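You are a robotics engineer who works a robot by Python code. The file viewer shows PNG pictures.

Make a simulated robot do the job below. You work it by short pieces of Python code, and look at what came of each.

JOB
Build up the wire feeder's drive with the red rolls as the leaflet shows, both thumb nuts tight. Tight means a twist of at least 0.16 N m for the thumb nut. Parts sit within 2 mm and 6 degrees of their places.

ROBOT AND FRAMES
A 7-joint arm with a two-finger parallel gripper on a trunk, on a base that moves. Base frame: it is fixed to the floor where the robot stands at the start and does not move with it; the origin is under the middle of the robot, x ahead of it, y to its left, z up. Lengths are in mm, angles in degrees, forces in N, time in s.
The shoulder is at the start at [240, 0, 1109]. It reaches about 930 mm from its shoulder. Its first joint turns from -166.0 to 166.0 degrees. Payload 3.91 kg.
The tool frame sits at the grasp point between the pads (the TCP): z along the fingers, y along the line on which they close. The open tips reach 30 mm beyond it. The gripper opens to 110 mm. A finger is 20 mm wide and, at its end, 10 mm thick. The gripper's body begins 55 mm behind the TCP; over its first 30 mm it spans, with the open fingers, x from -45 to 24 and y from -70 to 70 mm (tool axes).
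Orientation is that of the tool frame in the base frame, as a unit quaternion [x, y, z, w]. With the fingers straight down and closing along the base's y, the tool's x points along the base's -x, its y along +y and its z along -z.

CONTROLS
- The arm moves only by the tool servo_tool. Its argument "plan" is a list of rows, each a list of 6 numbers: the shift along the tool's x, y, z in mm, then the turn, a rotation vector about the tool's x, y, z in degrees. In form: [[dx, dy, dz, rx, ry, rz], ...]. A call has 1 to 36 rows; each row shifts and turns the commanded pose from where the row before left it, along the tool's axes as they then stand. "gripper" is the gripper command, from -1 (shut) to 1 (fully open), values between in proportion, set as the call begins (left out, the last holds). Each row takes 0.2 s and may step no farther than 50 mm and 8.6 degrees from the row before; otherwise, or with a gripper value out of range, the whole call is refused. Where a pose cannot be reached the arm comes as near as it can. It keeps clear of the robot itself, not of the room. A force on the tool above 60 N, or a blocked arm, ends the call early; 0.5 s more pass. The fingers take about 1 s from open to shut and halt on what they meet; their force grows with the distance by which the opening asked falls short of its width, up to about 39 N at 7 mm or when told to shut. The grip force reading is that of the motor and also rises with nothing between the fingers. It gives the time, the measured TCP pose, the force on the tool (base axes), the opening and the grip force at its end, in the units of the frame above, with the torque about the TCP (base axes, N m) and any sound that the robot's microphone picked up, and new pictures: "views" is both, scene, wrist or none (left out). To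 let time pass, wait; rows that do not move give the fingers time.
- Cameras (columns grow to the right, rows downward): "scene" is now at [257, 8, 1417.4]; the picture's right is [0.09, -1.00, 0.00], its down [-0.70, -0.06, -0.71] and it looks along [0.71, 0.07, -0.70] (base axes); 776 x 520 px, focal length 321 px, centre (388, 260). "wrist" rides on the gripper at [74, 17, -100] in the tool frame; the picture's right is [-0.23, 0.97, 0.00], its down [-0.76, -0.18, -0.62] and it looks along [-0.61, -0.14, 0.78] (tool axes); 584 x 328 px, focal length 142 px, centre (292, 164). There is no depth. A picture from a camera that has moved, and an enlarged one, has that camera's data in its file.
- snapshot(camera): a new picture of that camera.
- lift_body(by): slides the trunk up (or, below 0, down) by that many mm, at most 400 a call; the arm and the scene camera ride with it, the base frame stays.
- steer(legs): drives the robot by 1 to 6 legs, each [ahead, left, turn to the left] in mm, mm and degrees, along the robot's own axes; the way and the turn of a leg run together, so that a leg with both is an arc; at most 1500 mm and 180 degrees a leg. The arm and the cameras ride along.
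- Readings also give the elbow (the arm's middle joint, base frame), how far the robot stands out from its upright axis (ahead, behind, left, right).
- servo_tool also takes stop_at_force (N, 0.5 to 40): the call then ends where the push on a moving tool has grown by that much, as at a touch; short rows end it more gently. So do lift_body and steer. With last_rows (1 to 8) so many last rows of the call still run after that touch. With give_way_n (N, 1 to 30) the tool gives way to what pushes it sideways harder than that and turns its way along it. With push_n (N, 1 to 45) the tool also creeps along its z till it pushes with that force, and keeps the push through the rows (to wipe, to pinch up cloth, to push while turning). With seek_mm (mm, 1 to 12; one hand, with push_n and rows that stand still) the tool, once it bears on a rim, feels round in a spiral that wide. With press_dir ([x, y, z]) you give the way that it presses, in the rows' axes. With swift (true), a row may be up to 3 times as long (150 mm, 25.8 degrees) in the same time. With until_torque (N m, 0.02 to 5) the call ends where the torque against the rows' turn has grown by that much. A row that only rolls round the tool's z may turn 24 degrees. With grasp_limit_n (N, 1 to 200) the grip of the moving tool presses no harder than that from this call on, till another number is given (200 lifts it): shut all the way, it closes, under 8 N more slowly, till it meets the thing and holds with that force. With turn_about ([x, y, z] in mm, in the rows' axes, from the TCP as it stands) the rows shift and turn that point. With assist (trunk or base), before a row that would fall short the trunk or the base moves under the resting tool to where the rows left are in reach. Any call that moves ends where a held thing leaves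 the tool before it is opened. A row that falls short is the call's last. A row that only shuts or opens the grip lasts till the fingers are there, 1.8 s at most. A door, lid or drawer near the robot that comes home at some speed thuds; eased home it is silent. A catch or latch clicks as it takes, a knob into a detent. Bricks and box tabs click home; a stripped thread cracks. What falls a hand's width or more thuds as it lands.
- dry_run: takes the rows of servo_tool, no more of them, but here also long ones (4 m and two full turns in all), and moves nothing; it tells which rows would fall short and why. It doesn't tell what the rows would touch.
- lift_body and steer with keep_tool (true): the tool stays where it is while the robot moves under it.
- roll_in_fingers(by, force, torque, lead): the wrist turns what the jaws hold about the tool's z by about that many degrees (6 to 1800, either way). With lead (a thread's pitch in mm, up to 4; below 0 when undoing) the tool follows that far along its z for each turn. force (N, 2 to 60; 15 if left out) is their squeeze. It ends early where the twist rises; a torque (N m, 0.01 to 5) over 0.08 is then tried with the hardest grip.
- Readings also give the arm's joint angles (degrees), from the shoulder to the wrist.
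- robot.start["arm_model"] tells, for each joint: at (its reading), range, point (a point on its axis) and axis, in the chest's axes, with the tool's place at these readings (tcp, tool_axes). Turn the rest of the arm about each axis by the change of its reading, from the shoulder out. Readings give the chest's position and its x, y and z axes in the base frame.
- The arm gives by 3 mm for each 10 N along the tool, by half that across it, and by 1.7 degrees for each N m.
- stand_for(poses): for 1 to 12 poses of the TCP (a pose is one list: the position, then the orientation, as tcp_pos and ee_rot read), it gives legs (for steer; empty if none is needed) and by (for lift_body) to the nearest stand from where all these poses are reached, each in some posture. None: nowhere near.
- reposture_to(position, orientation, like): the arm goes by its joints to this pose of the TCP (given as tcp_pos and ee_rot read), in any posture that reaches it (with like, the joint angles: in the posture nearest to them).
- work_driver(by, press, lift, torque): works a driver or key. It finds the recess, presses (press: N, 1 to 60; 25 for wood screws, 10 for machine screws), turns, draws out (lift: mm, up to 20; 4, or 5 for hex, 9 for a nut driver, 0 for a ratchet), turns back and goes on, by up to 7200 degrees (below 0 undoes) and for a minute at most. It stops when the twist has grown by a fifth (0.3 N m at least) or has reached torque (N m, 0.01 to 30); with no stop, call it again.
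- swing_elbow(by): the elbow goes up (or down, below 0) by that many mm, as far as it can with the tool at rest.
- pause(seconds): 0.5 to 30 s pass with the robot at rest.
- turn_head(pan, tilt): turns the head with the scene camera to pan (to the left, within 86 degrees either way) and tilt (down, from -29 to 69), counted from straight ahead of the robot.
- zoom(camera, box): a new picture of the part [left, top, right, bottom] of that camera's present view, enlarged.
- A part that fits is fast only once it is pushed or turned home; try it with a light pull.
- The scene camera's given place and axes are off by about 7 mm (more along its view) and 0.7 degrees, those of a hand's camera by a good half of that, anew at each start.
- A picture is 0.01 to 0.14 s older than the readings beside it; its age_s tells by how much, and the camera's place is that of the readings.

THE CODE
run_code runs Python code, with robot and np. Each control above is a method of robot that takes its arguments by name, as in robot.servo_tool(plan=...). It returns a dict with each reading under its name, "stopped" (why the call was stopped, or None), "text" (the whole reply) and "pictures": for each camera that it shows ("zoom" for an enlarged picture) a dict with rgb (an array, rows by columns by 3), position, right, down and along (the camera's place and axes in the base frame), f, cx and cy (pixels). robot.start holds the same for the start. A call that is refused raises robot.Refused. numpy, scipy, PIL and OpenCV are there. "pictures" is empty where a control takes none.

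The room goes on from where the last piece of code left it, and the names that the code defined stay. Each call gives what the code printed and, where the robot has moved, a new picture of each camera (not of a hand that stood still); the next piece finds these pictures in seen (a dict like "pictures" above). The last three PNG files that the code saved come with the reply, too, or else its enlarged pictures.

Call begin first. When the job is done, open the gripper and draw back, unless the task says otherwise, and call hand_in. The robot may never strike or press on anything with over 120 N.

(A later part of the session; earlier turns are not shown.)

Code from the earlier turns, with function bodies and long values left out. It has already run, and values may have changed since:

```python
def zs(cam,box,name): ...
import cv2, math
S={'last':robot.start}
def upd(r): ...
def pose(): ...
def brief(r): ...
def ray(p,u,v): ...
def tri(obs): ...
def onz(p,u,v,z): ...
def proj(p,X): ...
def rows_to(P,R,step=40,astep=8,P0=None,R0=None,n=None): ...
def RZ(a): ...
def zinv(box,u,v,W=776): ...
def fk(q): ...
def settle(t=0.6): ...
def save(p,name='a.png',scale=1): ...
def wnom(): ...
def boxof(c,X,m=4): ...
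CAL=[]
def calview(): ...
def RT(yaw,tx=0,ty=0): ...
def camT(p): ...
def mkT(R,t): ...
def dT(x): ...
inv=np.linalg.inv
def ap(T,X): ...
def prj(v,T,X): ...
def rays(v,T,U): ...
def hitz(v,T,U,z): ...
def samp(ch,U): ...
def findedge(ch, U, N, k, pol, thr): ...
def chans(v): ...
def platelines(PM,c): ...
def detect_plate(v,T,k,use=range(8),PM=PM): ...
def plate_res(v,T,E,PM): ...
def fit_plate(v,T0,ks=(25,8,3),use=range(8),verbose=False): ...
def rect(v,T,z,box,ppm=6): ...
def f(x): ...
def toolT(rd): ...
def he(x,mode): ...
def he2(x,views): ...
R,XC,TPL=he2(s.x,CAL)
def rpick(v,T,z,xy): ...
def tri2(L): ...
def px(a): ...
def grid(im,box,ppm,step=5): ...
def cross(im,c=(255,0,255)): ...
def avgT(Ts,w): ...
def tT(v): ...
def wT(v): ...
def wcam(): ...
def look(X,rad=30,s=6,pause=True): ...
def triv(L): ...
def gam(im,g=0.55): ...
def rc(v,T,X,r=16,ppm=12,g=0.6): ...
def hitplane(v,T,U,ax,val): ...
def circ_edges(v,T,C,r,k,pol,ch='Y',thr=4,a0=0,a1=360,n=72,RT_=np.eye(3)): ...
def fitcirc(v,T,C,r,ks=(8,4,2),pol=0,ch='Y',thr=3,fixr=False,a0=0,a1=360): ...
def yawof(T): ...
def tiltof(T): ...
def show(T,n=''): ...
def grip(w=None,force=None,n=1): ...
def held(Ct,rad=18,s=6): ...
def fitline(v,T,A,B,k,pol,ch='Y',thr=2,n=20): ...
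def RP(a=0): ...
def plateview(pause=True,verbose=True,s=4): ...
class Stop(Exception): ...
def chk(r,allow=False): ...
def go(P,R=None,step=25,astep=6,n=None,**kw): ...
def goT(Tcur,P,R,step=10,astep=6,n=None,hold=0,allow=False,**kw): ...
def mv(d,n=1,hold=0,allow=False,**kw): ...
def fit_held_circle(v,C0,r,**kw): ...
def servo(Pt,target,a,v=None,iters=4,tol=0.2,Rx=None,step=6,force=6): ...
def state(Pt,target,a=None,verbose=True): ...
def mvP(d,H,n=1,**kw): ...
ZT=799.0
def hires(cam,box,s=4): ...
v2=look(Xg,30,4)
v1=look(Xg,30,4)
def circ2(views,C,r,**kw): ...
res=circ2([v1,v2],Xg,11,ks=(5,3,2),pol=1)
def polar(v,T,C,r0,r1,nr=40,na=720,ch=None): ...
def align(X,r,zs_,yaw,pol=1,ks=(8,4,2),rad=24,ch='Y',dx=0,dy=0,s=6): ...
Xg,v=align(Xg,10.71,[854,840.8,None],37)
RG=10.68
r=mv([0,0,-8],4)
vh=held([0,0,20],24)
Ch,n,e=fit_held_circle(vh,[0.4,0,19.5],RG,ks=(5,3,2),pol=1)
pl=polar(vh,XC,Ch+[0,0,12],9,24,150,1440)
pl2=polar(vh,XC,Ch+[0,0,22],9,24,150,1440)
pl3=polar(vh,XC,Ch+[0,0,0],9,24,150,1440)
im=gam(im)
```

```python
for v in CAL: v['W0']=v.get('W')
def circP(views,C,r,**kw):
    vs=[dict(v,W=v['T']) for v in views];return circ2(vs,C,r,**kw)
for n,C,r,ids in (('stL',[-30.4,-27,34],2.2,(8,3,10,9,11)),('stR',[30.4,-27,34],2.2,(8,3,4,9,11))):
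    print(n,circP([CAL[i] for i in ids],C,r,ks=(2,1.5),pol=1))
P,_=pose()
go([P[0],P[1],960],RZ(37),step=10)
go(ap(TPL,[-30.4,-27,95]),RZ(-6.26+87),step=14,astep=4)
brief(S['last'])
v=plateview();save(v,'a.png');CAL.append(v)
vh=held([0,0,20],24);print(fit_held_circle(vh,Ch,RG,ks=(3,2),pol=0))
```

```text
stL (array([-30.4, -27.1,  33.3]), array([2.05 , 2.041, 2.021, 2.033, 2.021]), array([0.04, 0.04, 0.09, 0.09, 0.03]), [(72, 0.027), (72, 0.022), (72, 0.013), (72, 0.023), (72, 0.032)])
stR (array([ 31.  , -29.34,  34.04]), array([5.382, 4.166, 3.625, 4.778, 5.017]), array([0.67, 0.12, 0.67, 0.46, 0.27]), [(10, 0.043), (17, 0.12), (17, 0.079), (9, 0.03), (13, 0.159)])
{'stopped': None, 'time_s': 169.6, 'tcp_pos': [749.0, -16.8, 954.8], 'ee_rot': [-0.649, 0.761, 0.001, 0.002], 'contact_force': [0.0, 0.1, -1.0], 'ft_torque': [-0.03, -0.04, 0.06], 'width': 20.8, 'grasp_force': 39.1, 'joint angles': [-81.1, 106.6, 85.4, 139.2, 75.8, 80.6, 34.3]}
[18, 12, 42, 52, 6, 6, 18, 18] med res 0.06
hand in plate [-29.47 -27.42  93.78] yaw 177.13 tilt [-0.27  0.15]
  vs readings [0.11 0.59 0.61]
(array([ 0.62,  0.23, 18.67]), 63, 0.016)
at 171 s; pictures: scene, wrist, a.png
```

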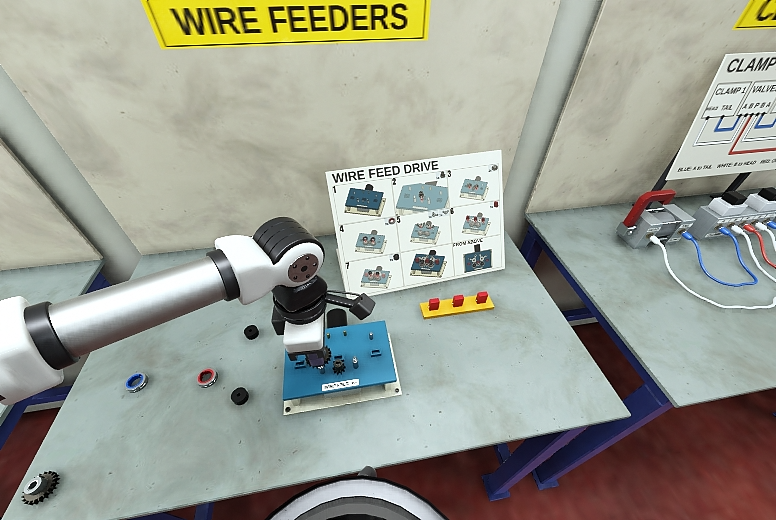

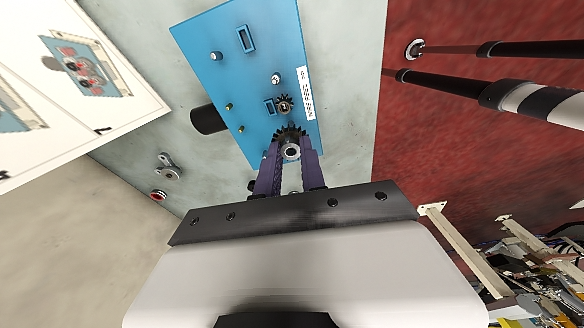

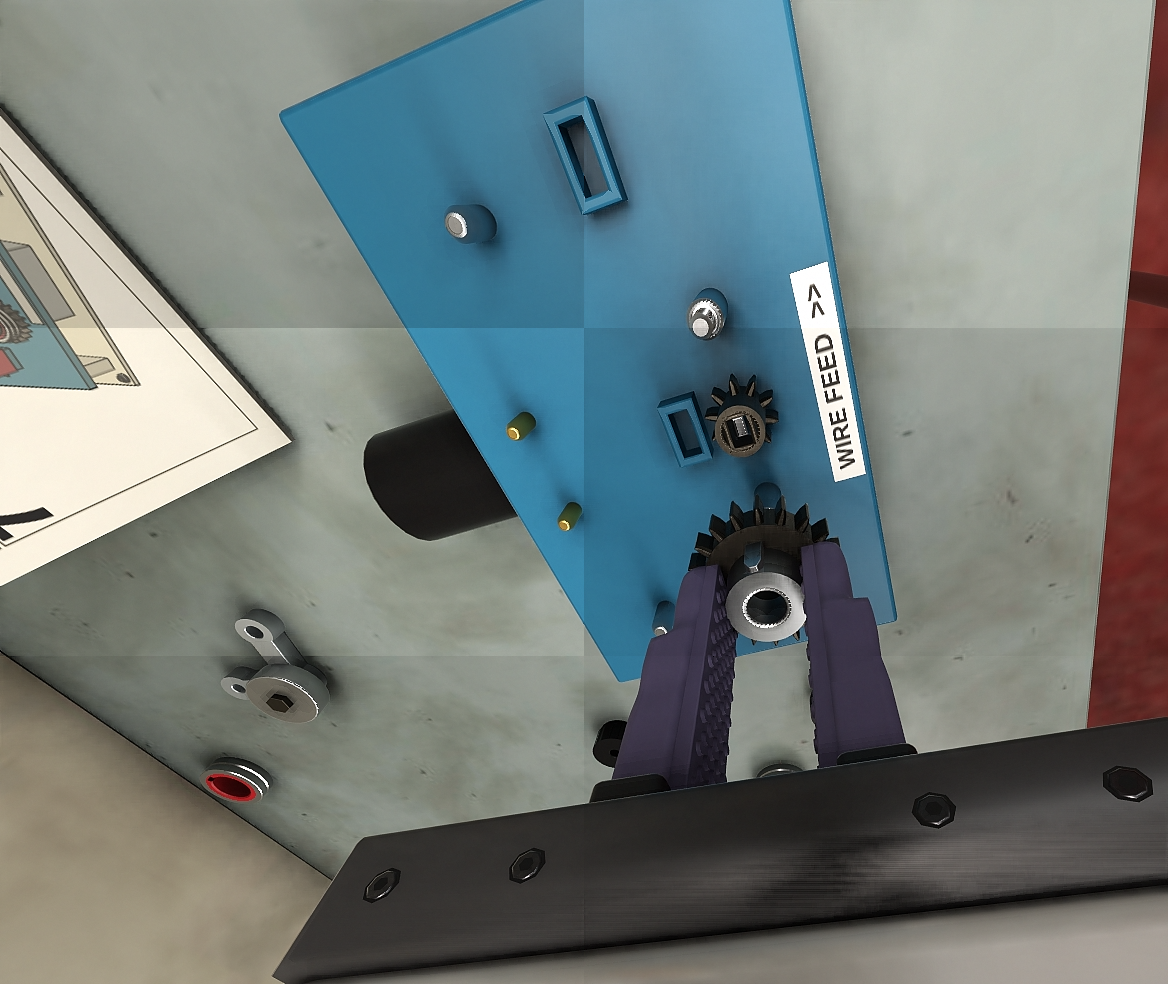

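```python
Pt=np.array([0.58,0.2,40.75]);SL=np.array([-30.4,-27.05]);SR=np.array([30.4,-27.05])
v=servo(Pt,[*SL,37],87,v,iters=1,tol=0.5)
v=servo(Pt,[*SL,27],87,v,iters=2,tol=0.3,step=2.5)
r=goT(v['H'],np.array([*SL,13])-RP(87).apply(Pt),RP(87),step=1.5,allow=True,stop_at_force=6);print(r['stopped'])
v=state(Pt,None);save(rc(v,v['T'],[-15,-27,12],28,14),'a.png')
```

```text
err [ 1.31 -0.49 16.02] ang [0.15 0.27 0.13] n 172
err [-1.28 -0.02 -0.25] ang [0.15 0.28 0.13] n 166
err [-1.28 -0.02  9.75] ang [0.15 0.28 0.13] n 166
err [0.67 0.88 0.15] ang [ 0.05 -0.21  0.13] n 166
err [ 0.69  0.91 -0.2 ] ang [ 0.04 -0.21 -0.37] n 165
None
part at [-30.33 -27.22  14.76] yaw 87.11 tilt [-0.    0.15] F(plate) [ 3.2  2.2 -0.1] tq [-0.11, -0.07, 0.03] w 20.8
at 178 s; pictures: scene, wrist, a.png
```

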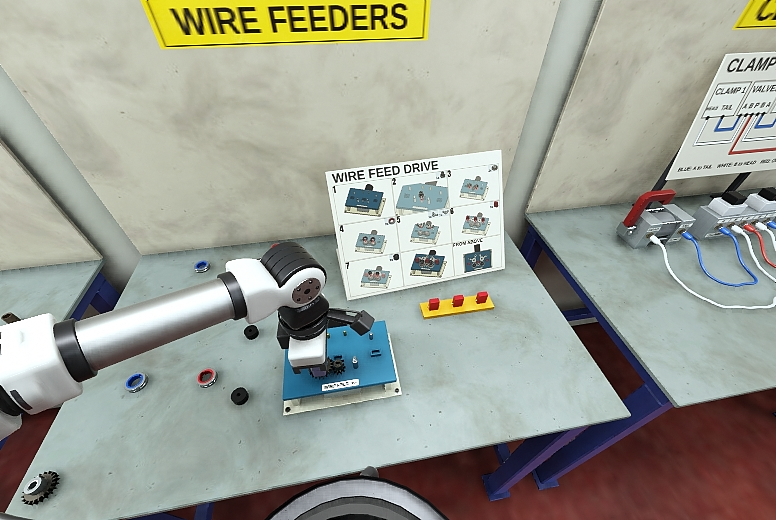

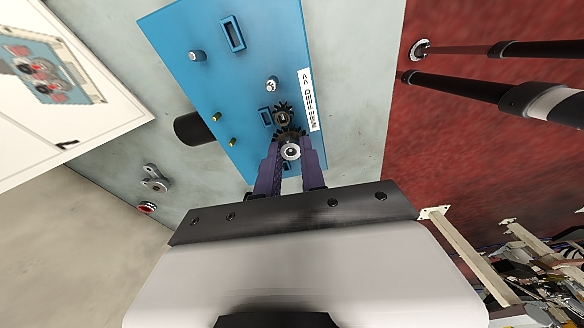

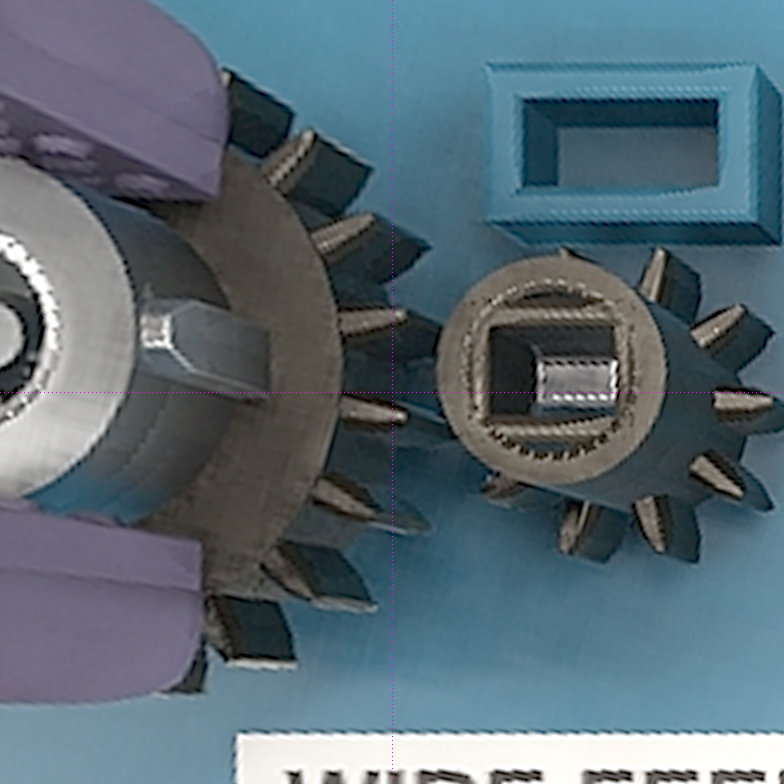

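```python
r=mvP([0.5,0.35,-18],v['H'],12,allow=True,stop_at_force=8);print(r['stopped']);brief(r)
v=state(Pt,None);save(rc(v,v['T'],[-15,-27,10],28,14),'a.png')
```

```text
stopped in row 12: the force on the tool changed by as much as was asked; the commanded pose now lies on the row's line, as far along as the tool got
{'stopped': "stopped in row 12: the force on the tool changed by as much as was asked; the commanded pose now lies on the row's line, as far along as the tool got", 'time_s': 181.0, 'tcp_pos': [750.1, -15.3, 902.3], 'ee_rot': [-0.649, 0.761, 0.001, 0.001], 'contact_force': [-0.5, 0.9, 1.6], 'ft_torque': [-0.04, -0.04, 0.0], 'width': 20.8, 'grasp_force': 39.2, 'joint angles': [-79.2, 103.5, 94.7, 139.8, 84.8, 76.9, 32.5]}
part at [-30.18 -27.24   0.13] yaw 87.14 tilt [-0.24  0.14] F(plate) [-0.2  1.3 -0. ] tq [-0.03, -0.09, 0.03] w 20.8
at 182 s; pictures: scene, wrist, a.png
```

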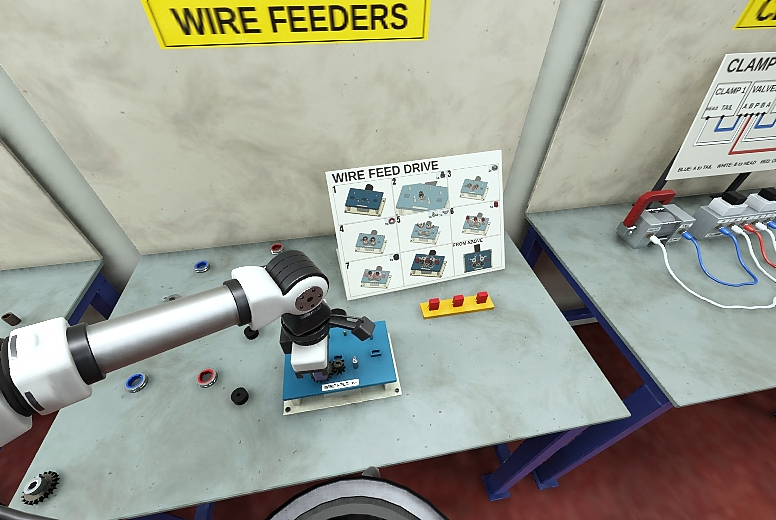

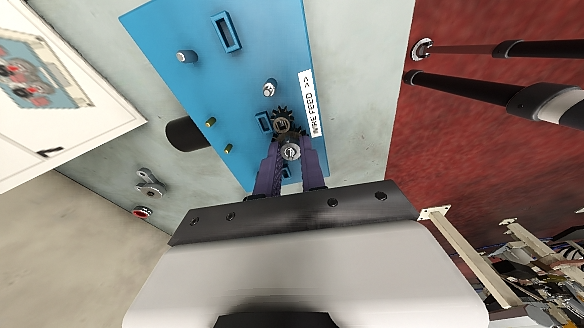

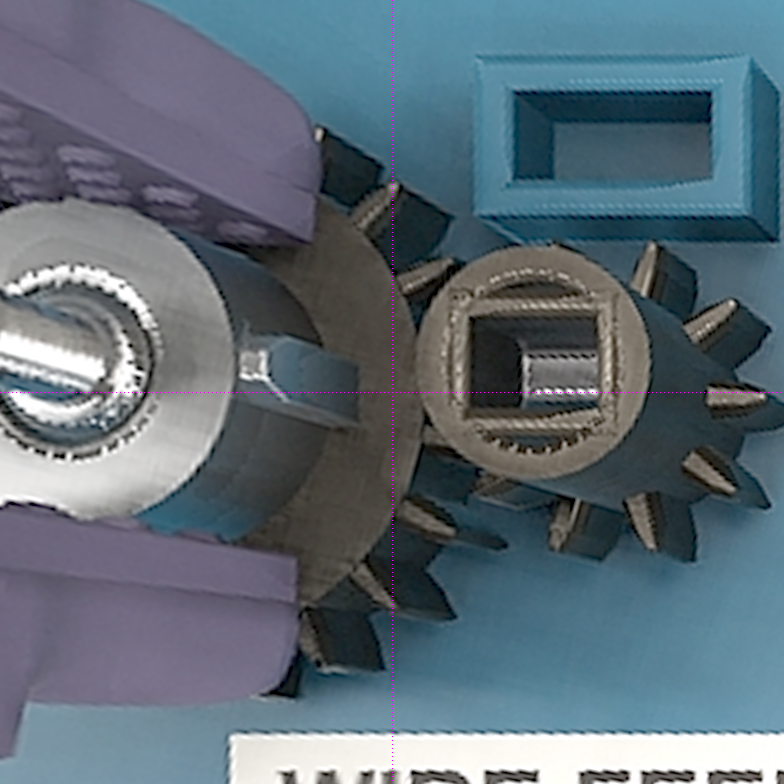

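```python
grip(30);settle(0.5)
mv([0,0,-50],10,stop_at_force=6)
v=plateview();CAL.append(v);print(fitcirc(v,v['T'],[*SL,22],RG,ks=(4,2)))
save(rc(v,v['T'],[-15,-27,10],40,10),'a.png')
Xg=np.array([717,440,821.3])
print(robot.dry_run(plan=rows_to([717,430,900],RZ(140)))['text'])
go([730,400,960],RZ(100),gripper=0.1)
go([720,445,885],RZ(100));v2=look(Xg,30,4);brief(S['last'])
save(v2,'b.png')
```

```text
[14, 14, 42, 48, 6, 6, 18, 18] med res 0.06
hand in plate [-32.69 -27.84  90.23] yaw 177.14 tilt [-0.21 -0.16]
  vs readings [-0.4   0.44 -0.63]
(array([-30.25949731, -27.25610589,  22.        ]), np.float64(10.697268165049671), 72, 0.020106782994824712)
every row is in reach
{'stopped': None, 'time_s': 192.0, 'tcp_pos': [718.0, 443.5, 885.0], 'ee_rot': [0.768, -0.64, 0.001, 0.002], 'contact_force': [-0.3, 0.5, -0.6], 'ft_torque': [0.0, -0.04, -0.01], 'width': 61.0, 'grasp_force': 0.1, 'joint angles': [-111.8, 94.6, 96.8, 91.4, 85.4, 83.2, 93.5]}
at 192 s; pictures: scene, wrist, a.png, b.png
```

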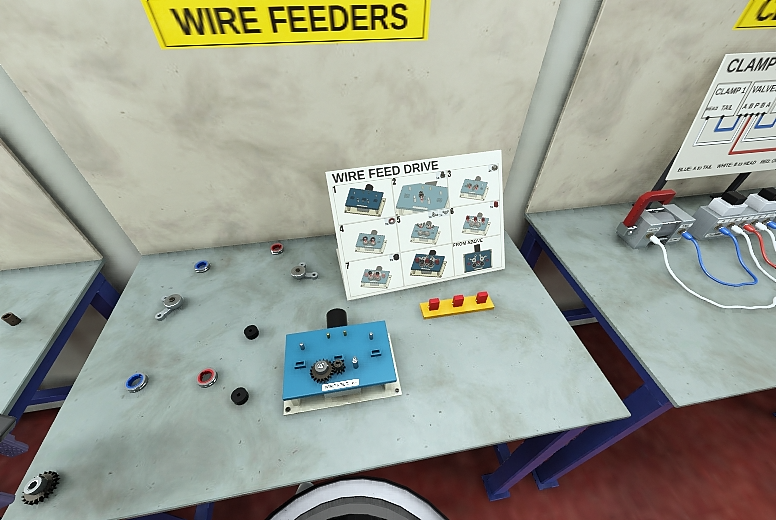

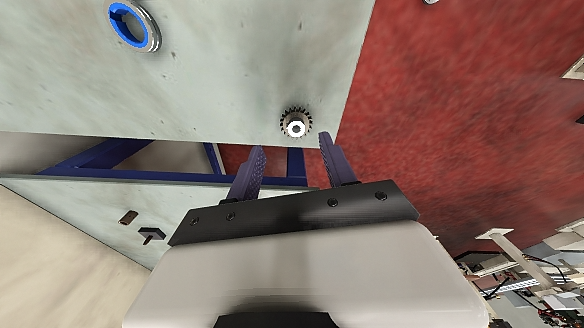

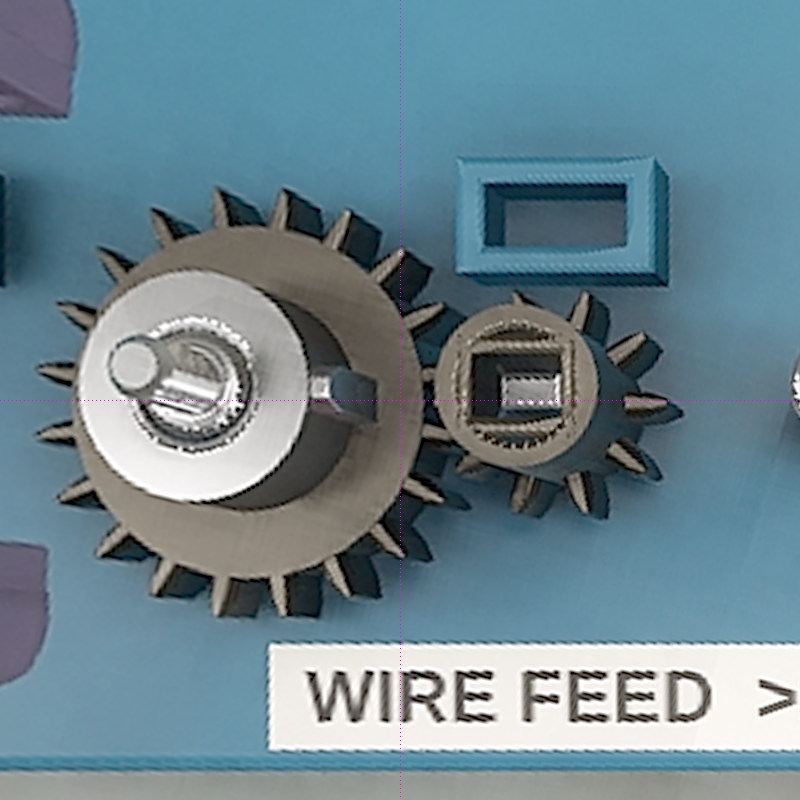

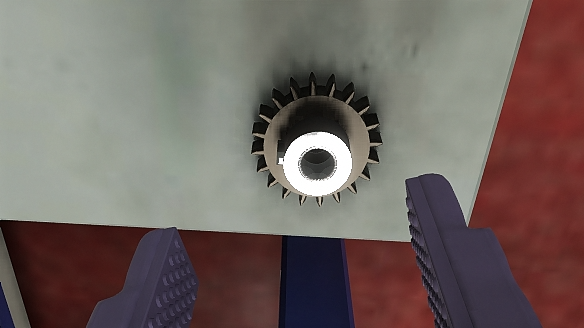

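```python
Xg=hitz(v2,v2['W'],[318,164],821.3);Xg,rr,n,e=fitcirc(v2,v2['W'],Xg,RG,ks=(5,2),pol=1);print(Xg,rr,n,e)
k=hitz(v2,v2['W'],[280.5,160.5],821)-Xg;ka=np.degrees(np.arctan2(k[1],k[0]));print(ka)
yg=ka+180
print(robot.dry_run(plan=rows_to([Xg[0],Xg[1],870],RZ(yg)))['text'])
go([Xg[0],Xg[1],870],RZ(yg),step=10,gripper=32/55-1)
Xg,v=align(Xg,RG,[853,None],yg,pol=0)
brief(S['last']);save(rc(v,v['W'],Xg,25,14),'a.png')
```

```text
[711.29693588 438.98332494 821.3       ] 10.777924619012119 72 0.02854063686275765
-9.037917662603583
every row is in reach
C [710.64 438.9  821.3 ] r 10.725 70 0.02 in tool [-0.69  1.31 47.96]
C [710.91 439.15 821.3 ] r 10.737 68 0.017 in tool [-0.64  0.7  32.52]
{'stopped': None, 'time_s': 197.3, 'tcp_pos': [712.0, 439.8, 853.7], 'ee_rot': [0.997, -0.077, 0.0, -0.002], 'contact_force': [-0.2, -0.5, 0.1], 'ft_torque': [-0.02, -0.04, -0.01], 'width': 31.3, 'grasp_force': 0.1, 'joint angles': [-112.5, 94.1, 100.5, 93.0, 86.6, 79.4, 21.9]}
at 197 s; pictures: scene, wrist, a.png
```

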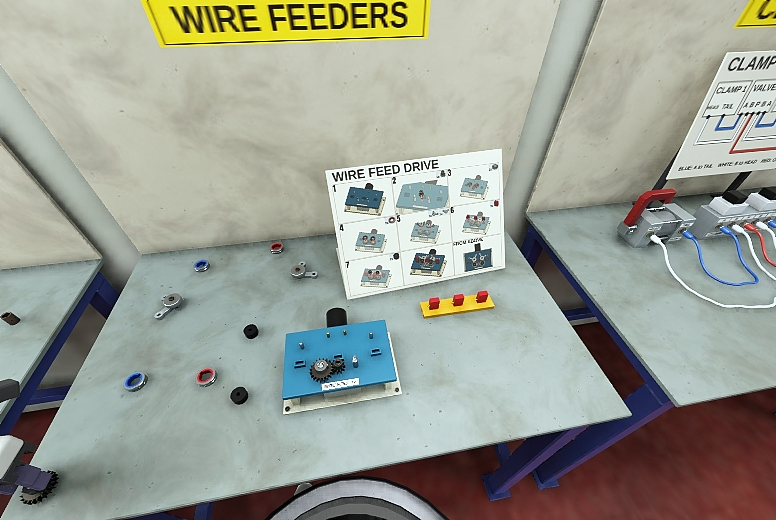

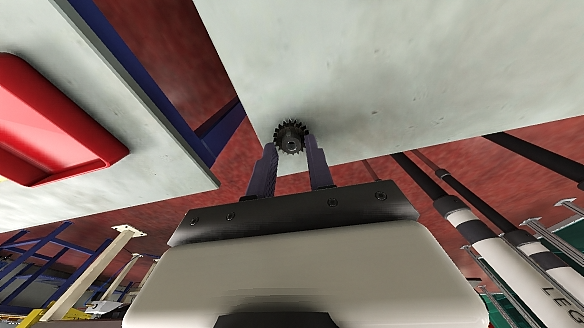

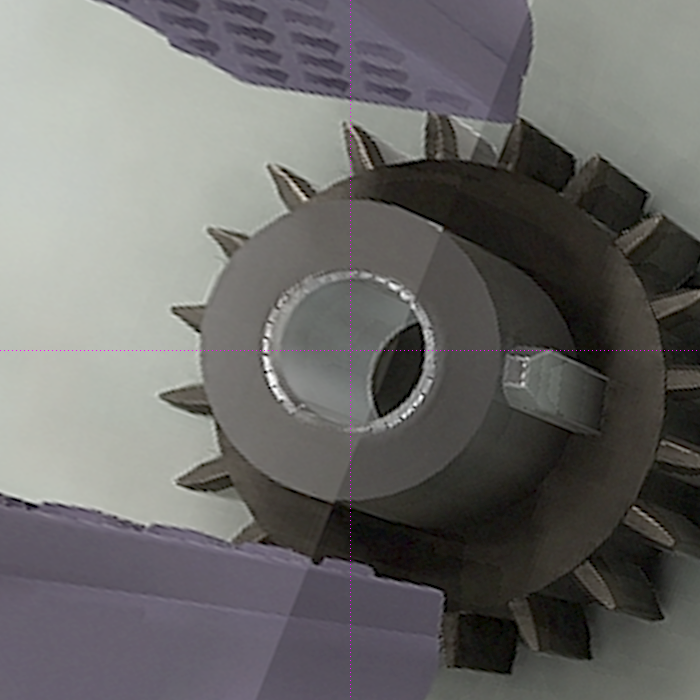

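```python
r=goT(tT(v),[Xg[0],Xg[1],840.3],RZ(yg),step=3,stop_at_force=4,allow=True);print(r['stopped'])
vh=held([0,0,20],12);Ch,n,e=fit_held_circle(vh,[0,0,19.5],RG,ks=(10,4,2),pol=0);print(Ch,n,e);brief(S['last'])
```

```text
None
[ 1.25  0.22 18.59] 63 0.023
{'stopped': None, 'time_s': 199.2, 'tcp_pos': [709.2, 439.7, 840.9], 'ee_rot': [0.997, -0.077, 0.002, 0.002], 'contact_force': [0.6, 0.6, 2.3], 'ft_torque': [0.06, -0.06, -0.02], 'width': 31.4, 'grasp_force': 0.2, 'joint angles': [-112.6, 93.0, 101.3, 92.7, 87.2, 78.4, 22.3]}
at 199 s; pictures: scene, wrist, 409_zoom.png
```

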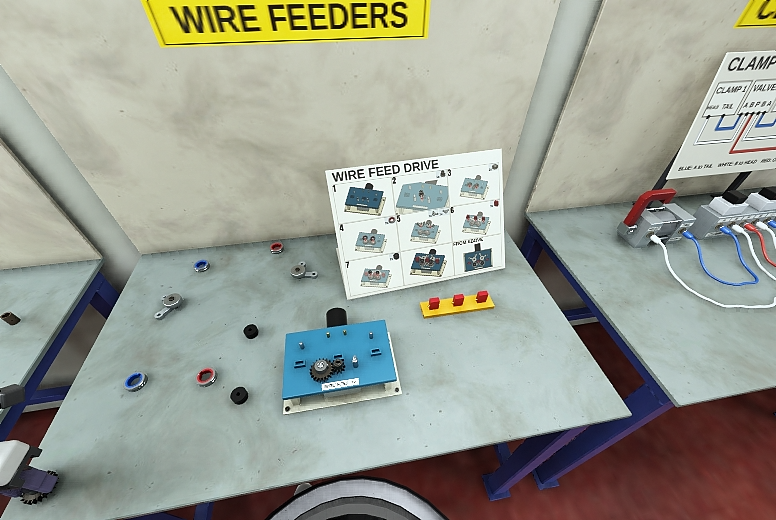

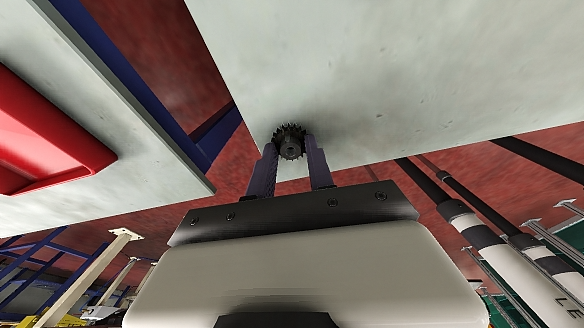

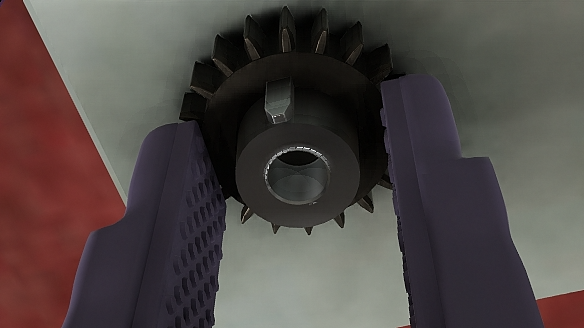

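```python
mv([0.8,0,-1.1],1,hold=1)
r=grip(None);brief(r)
r=mv([0,0,-7],4);brief(r)
vh=held([0,0,25],12);Ch,n,e=fit_held_circle(vh,[0.8,0.2,19],RG,ks=(5,3,2),pol=0);print(Ch,n,e)
pl=polar(vh,XC,Ch+[0,0,12],9,24,150,1440);pl2=polar(vh,XC,Ch+[0,0,22],9,24,150,1440);pl3=polar(vh,XC,Ch+[0,0,0],9,24,150,1440)
im=np.vstack([np.roll(p_,360,1)[:,:1440] for p_ in(pl3,pl,pl2)]);im=gam(im);im[::3,360]=(255,0,255);im[::3,1080]=(255,0,255)
save(im,'a.png')
```

```text
{'stopped': None, 'time_s': 200.5, 'tcp_pos': [711.9, 439.4, 840.5], 'ee_rot': [0.997, -0.079, 0.003, 0.003], 'contact_force': [-0.6, -1.0, 1.0], 'ft_torque': [0.02, 0.01, 0.0], 'width': 20.6, 'grasp_force': 38.8, 'joint angles': [-112.4, 93.0, 101.3, 92.4, 87.0, 78.5, 22.6]}
{'stopped': None, 'time_s': 201.7, 'tcp_pos': [711.5, 439.3, 849.2], 'ee_rot': [0.997, -0.079, 0.003, 0.003], 'contact_force': [-0.4, -0.4, -0.5], 'ft_torque': [0.01, 0.0, -0.03], 'width': 20.6, 'grasp_force': 38.7, 'joint angles': [-112.6, 93.6, 100.7, 92.6, 86.4, 79.0, 22.7]}
[ 0.03  0.18 18.94] 50 0.022
at 202 s; pictures: scene, wrist, a.png
```

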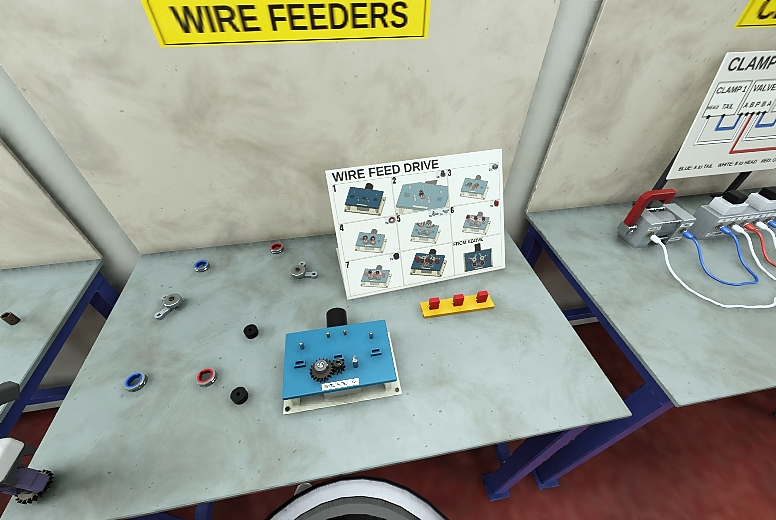

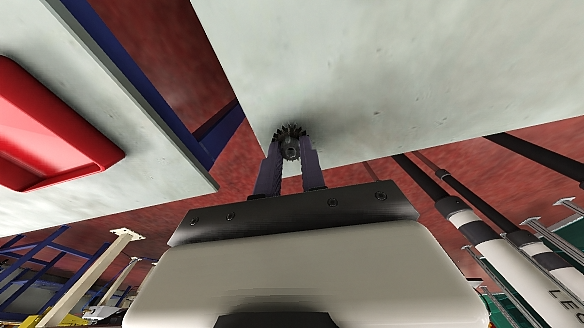

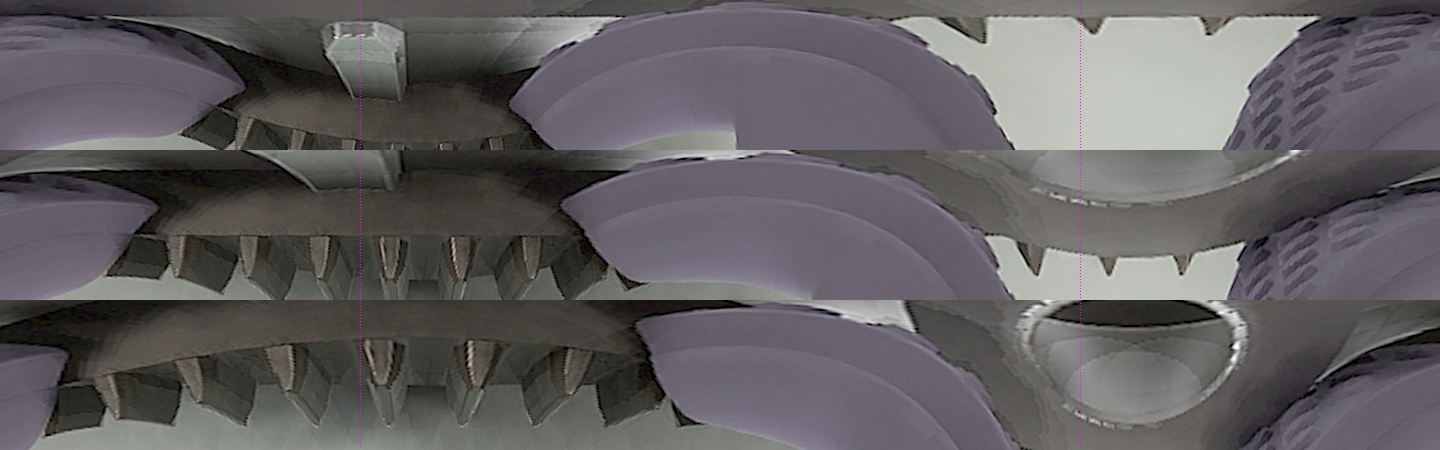

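```python
aG=88.4
P,_=pose()
go([P[0]+10,P[1]-20,960],RZ(yg),step=10)
go(ap(TPL,[*SR,95]),RZ(-6.26+aG),step=15,astep=4)
brief(S['last'])
v=plateview();CAL.append(v)
vh=held([0,0,25],12);Ch,n,e=fit_held_circle(vh,Ch,RG,ks=(3,2),pol=0);print(Ch,n,e)
assert abs(Ch[2]-19)<1
Pt=np.array([Ch[0],Ch[1],Ch[2]+22])
v=servo(Pt,[*SR,37],aG,v,iters=2,tol=0.7)
v=servo(Pt,[*SR,27],aG,v,iters=1,tol=0.3,step=2.5)
r=goT(v['H'],np.array([*SR,13])-RP(aG).apply(Pt),RP(aG),step=1.5,allow=True,stop_at_force=6);print(r['stopped'])
v=state(Pt,None);save(rc(v,v['T'],[15,-27,12],28,14),'a.png')
```

```text
{'stopped': None, 'time_s': 212.5, 'tcp_pos': [744.3, -75.1, 956.8], 'ee_rot': [-0.656, 0.754, 0.001, 0.003], 'contact_force': [0.1, 0.1, -1.4], 'ft_torque': [0.0, 0.04, -0.02], 'width': 20.6, 'grasp_force': 38.6, 'joint angles': [-70.5, 105.2, 84.2, 139.4, 75.9, 82.5, 22.2]}
[33, 14, 27, 54, 6, 4, 16, 18] med res 0.06
hand in plate [ 28.46 -25.57  95.71] yaw 178.3 tilt [-0.38  0.15]
  vs readings [ 0.7   0.38 -0.27]
[ 0.11  0.23 18.81] 61 0.018
err [-2.11  1.36 17.9 ] ang [ 0.15  0.38 -0.1 ] n 172
err [-0.32  0.32 -2.12] ang [-0.02 -0.13 -0.12] n 156
err [ 0.59 -0.61  0.6 ] ang [-0.01 -0.07  0.38] n 168
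err [ 0.59 -0.61 10.6 ] ang [-0.01 -0.07  0.38] n 168
err [ 0.47 -0.55  0.62] ang [-0.1  -0.14 -0.11] n 152
None
part at [ 30.84 -26.79  12.75] yaw 88.26 tilt [-0.34 -0.37] F(plate) [-0.1 -2.4 -1.3] tq [0.01, 0.09, -0.04] w 20.6
at 222 s; pictures: scene, wrist, a.png
```

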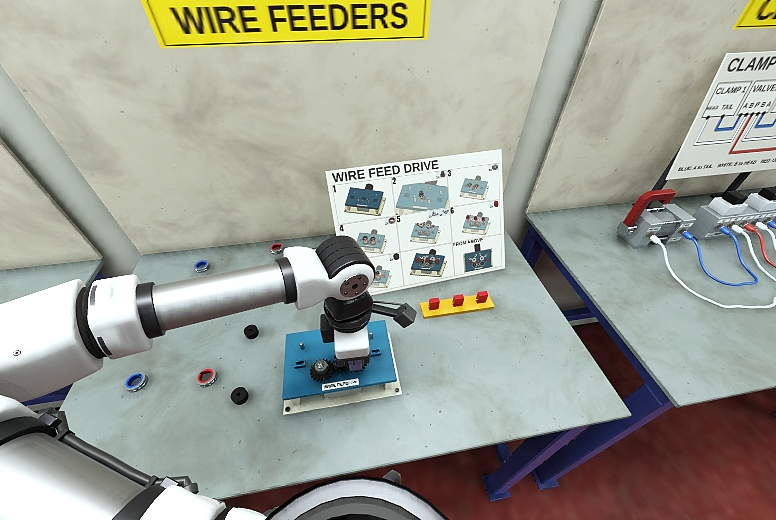

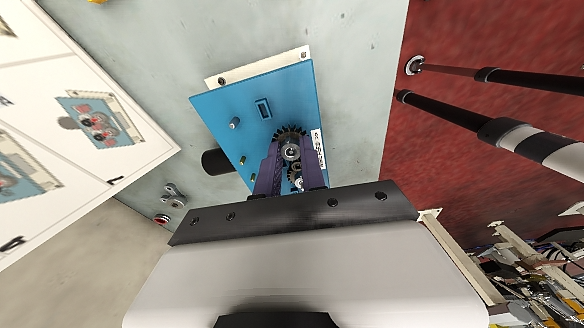

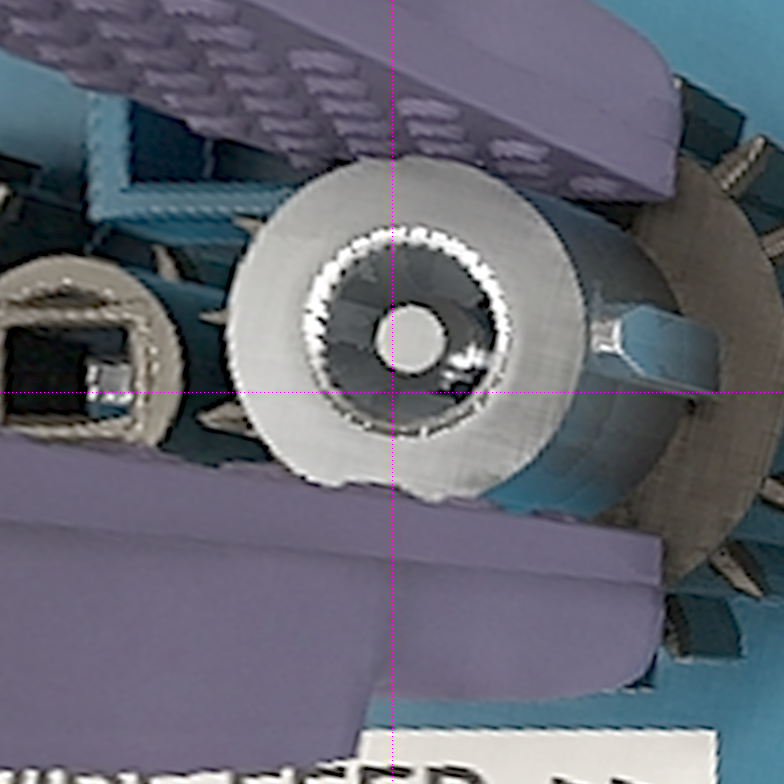

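```python
r=mvP([-0.1,-0.4,-16],v['H'],12,allow=True,stop_at_force=8);print(r['stopped']);brief(r)
v=state(Pt,None)
if ap(v['H'],Pt)[2]<0.8:
    grip(30);settle(0.5)
    mv([0,0,-50],10,stop_at_force=6)
    grip(60)
    v=plateview();CAL.append(v)
    for s_ in(SL,SR): print(fitcirc(v,v['T'],[*s_,22],RG,ks=(4,2)))
save(gam(rect(v,v['T'],10,[-60,-55,60,0],10),.7),'a.png')
```

```text
stopped in row 12: the force on the tool changed by as much as was asked; the commanded pose now lies on the row's line, as far along as the tool got
{'stopped': "stopped in row 12: the force on the tool changed by as much as was asked; the commanded pose now lies on the row's line, as far along as the tool got", 'time_s': 224.9, 'tcp_pos': [743.6, -76.7, 901.9], 'ee_rot': [-0.656, 0.755, 0.0, 0.0], 'contact_force': [-1.3, -3.7, 1.1], 'ft_torque': [-0.06, 0.0, -0.01], 'width': 20.6, 'grasp_force': 39.5, 'joint angles': [-68.7, 102.0, 93.8, 140.4, 85.1, 78.4, 20.1]}
part at [ 30.64 -26.87   0.51] yaw 88.23 tilt [ 0.05 -0.16] F(plate) [ 3.5 -0.5 -0.1] tq [-0.05, 0.0, -0.01] w 20.6
[33, 29, 19, 25, 6, 6, 18, 7] med res 0.08
hand in plate [ 31.24 -27.56  91.06] yaw 178.22 tilt [-0.05  0.07]
  vs readings [0.28 0.24 0.21]
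(array([-30.19990984, -27.21500575,  22.        ]), np.float64(10.723906720132202), 68, 0.025116307057361453)
(array([ 30.23486642, -26.90891426,  22.        ]), np.float64(10.703903251438632), 72, 0.0182789980392144)
at 231 s; pictures: scene, wrist, a.png
```

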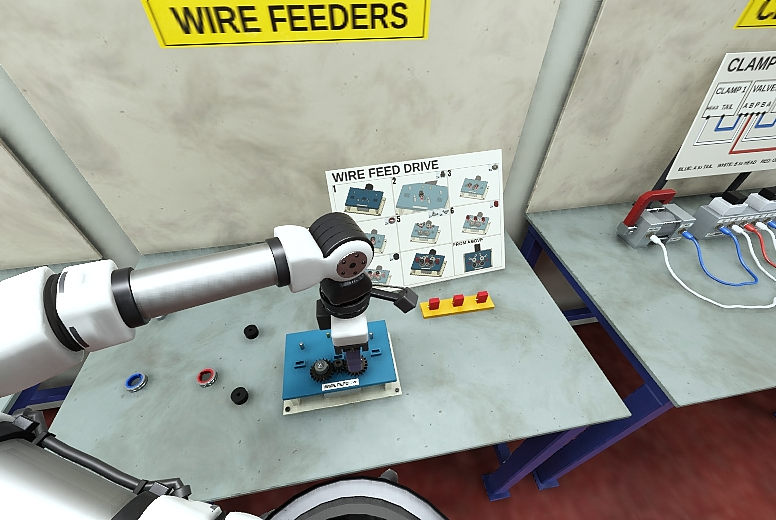

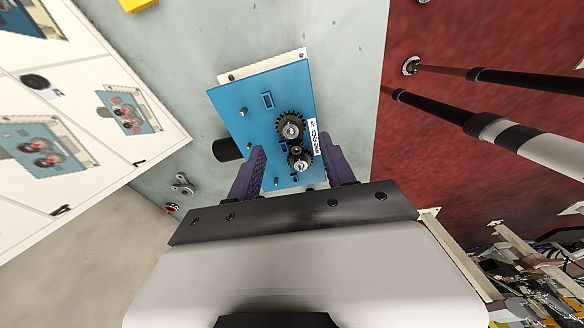

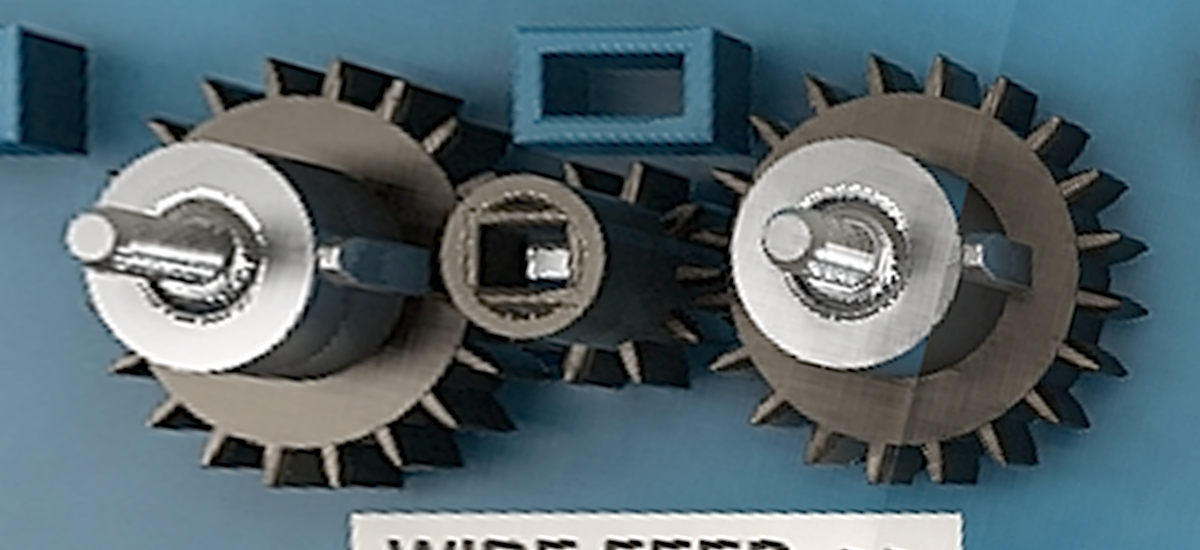

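```python
Xr=np.array([833,203,811.])
go([780,60,965],RZ(100))
go([830,210,880],RZ(130));v2=look(Xr,24,6);brief(S['last'])
go([840,208,880],RZ(40));v1=look(Xr,24,6);brief(S['last'])
save(v1,'a.png');save(v2,'b.png')
```

```text
{'stopped': None, 'time_s': 235.3, 'tcp_pos': [829.0, 211.7, 881.6], 'ee_rot': [0.906, -0.423, -0.003, 0.003], 'contact_force': [-0.2, 0.3, 0.2], 'ft_torque': [0.04, 0.01, 0.01], 'width': 59.7, 'grasp_force': 0.1, 'joint angles': [-93.6, 98.1, 98.3, 111.3, 85.1, 79.7, 26.3]}
{'stopped': None, 'time_s': 239.3, 'tcp_pos': [839.6, 207.4, 881.5], 'ee_rot': [-0.343, 0.939, -0.001, 0.002], 'contact_force': [-0.6, 0.2, 0.0], 'ft_torque': [-0.02, 0.03, 0.03], 'width': 59.7, 'grasp_force': 0.1, 'joint angles': [-92.4, 95.3, 97.1, 110.3, 87.5, 81.4, 115.2]}
at 239 s; pictures: scene, wrist, a.png, b.png
```

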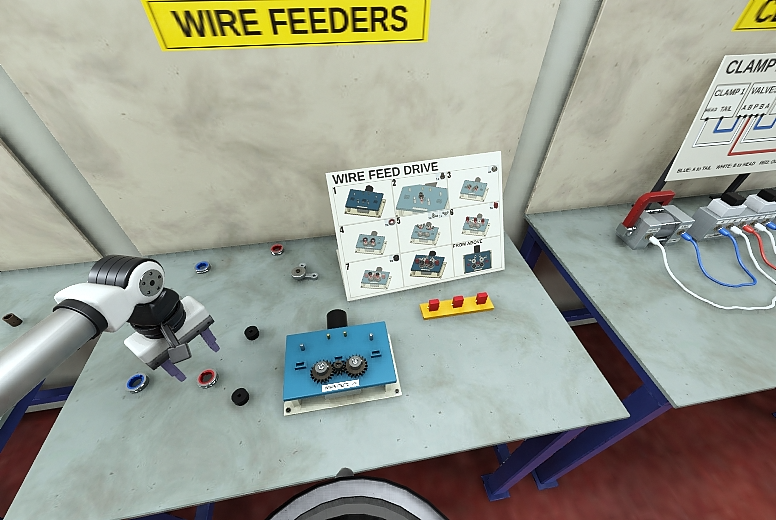

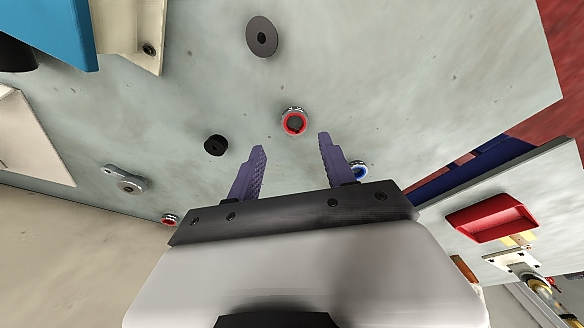

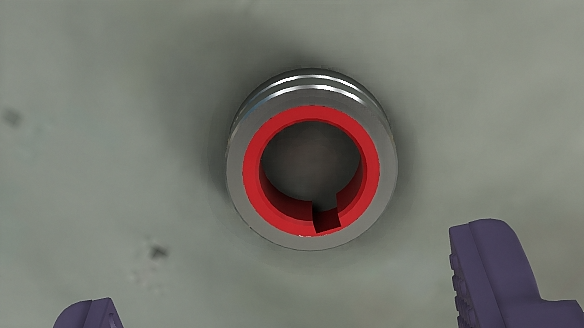

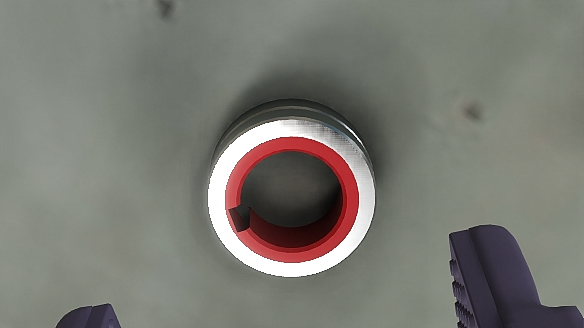

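```python
Xr,e=triv([(v1,(311,171)),(v2,(292,200))]);print(Xr,e)
res=circ2([v1,v2],Xr,14.3,ks=(6,3,2),pol=1,ch='RG');print(res);Xr=res[0]
print(circ2([v1,v2],Xr,18,ks=(4,2),pol=0))
save(np.vstack([np.hstack([rc(v,v['W'],[Xr[0],Xr[1],z],21,12) for v in(v1,v2)]) for z in(Xr[2],ZT)]),'a.png')
```

```text
[829.76067605 208.53721308 808.68562108] [0.27 0.27]
(array([829.81, 208.53, 810.28]), array([14.709, 14.6  ]), array([0.3, 0.3]), [(72, 0.017), (72, 0.019)])
(array([829.84, 208.58, 810.22]), array([18.138, 18.181]), array([0.26, 0.26]), [(57, 0.021), (67, 0.019)])
at 239 s; pictures: a.png
```

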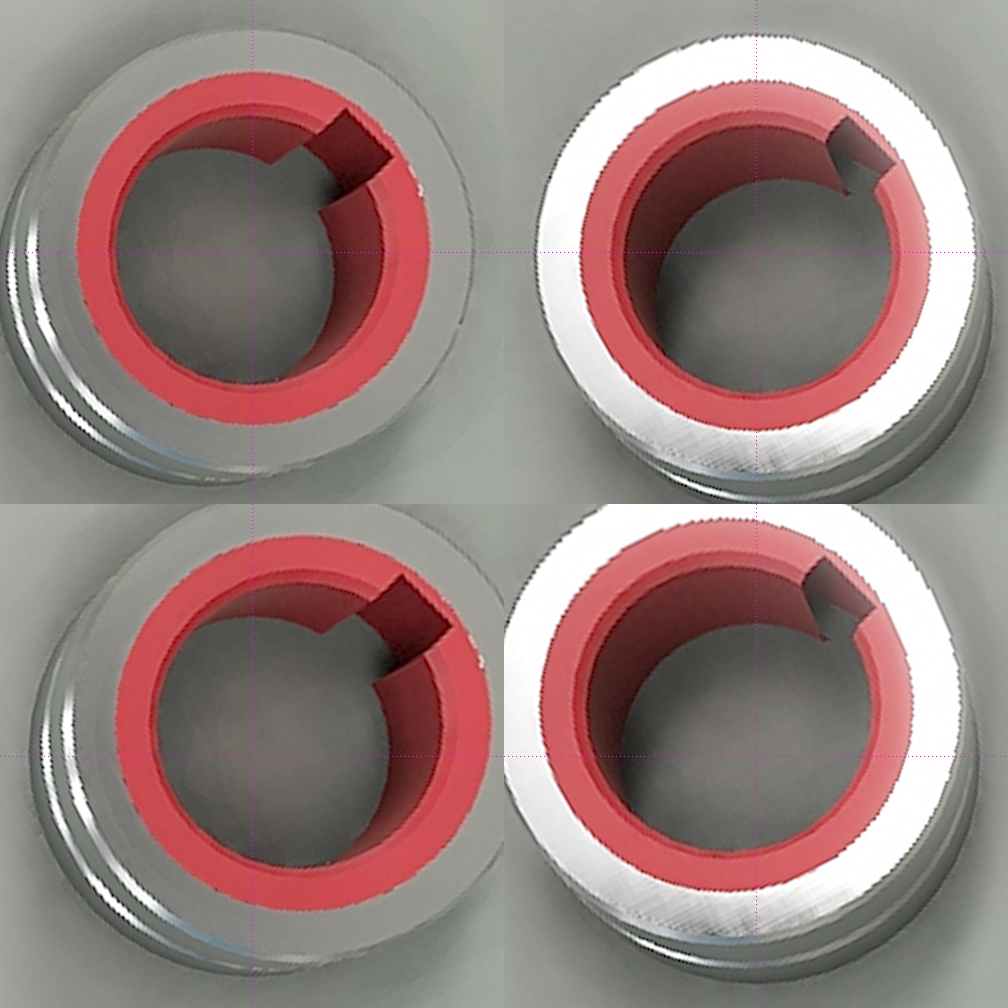

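```python
Xr=np.array([829.8,208.5,811.]);RR=14.6
go([Xr[0],Xr[1],880],RZ(135))
print(robot.dry_run(plan=rows_to([Xr[0],Xr[1],860],RZ(225)))['text'])
go([Xr[0],Xr[1],860],RZ(225),gripper=48/55-1)
Xr,v=align(Xr,RR,[845,832,None],225,pol=1,ch='RG',rad=19)
brief(S['last']);save(gam(v['rgb']),'a.png')
```

```text
every row is in reach
C [830.72 206.91 811.  ] r 14.567 72 0.015 in tool [ 0.2   1.96 48.16]
C [830.46 208.03 811.  ] r 14.61 72 0.015 in tool [ 1.23  0.51 35.75]
C [830.  207.1 811. ] r 14.635 72 0.013 in tool [-1.74 -0.26 21.18]
{'stopped': None, 'time_s': 250.5, 'tcp_pos': [831.4, 207.3, 831.9], 'ee_rot': [0.923, 0.384, 0.001, 0.0], 'contact_force': [0.4, 0.1, 0.0], 'ft_torque': [-0.02, -0.01, 0.0], 'width': 47.5, 'grasp_force': 0.0, 'joint angles': [-92.1, 94.1, 104.4, 110.5, 91.1, 75.1, -70.3]}
at 251 s; pictures: scene, wrist, a.png
```

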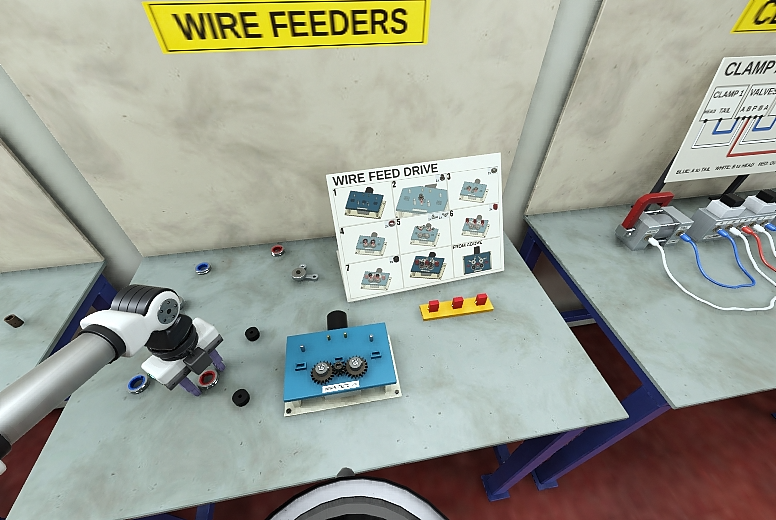

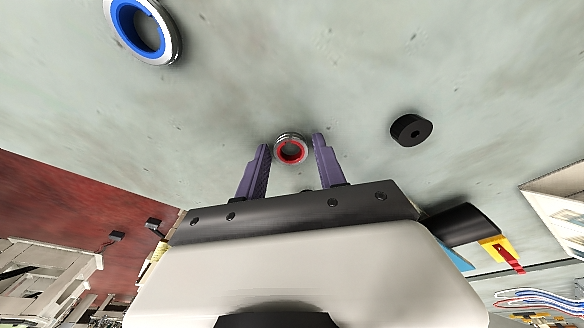

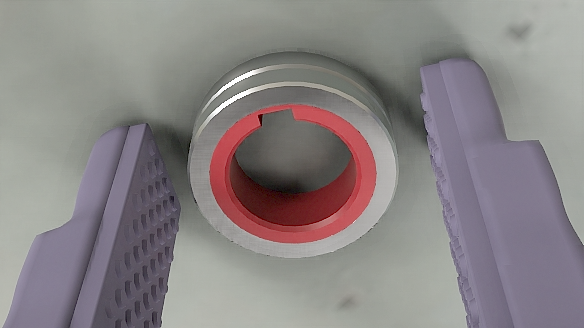

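```python
mv([-1.4,-0.2,1.0],1,hold=1,stop_at_force=4)
r=grip(None);brief(r)
r=mv([0,0,-8],4);brief(r)
vh=held([0,0,22],14);Ch,n,e=fit_held_circle(vh,[0,0,20.3],RR,ks=(8,3,2),pol=1,ch='RG');print(Ch,n,e)
save(rc(vh,XC,Ch,20,20),'a.png')
```

```text
{'stopped': None, 'time_s': 252.4, 'tcp_pos': [829.5, 207.0, 831.6], 'ee_rot': [0.924, 0.383, -0.002, -0.001], 'contact_force': [-0.4, -0.6, -0.1], 'ft_torque': [-0.03, 0.0, -0.01], 'width': 36.0, 'grasp_force': 38.6, 'joint angles': [-92.1, 94.2, 104.6, 110.8, 91.2, 75.1, -70.6]}
{'stopped': None, 'time_s': 253.5, 'tcp_pos': [831.2, 207.5, 838.1], 'ee_rot': [0.924, 0.383, -0.002, -0.001], 'contact_force': [0.2, 0.2, -1.0], 'ft_torque': [0.0, 0.0, 0.0], 'width': 36.0, 'grasp_force': 38.5, 'joint angles': [-92.1, 94.7, 103.8, 110.8, 90.4, 75.6, -70.6]}
[ 0.64  0.12 19.8 ] 72 0.014
at 254 s; pictures: scene, wrist, a.png
```

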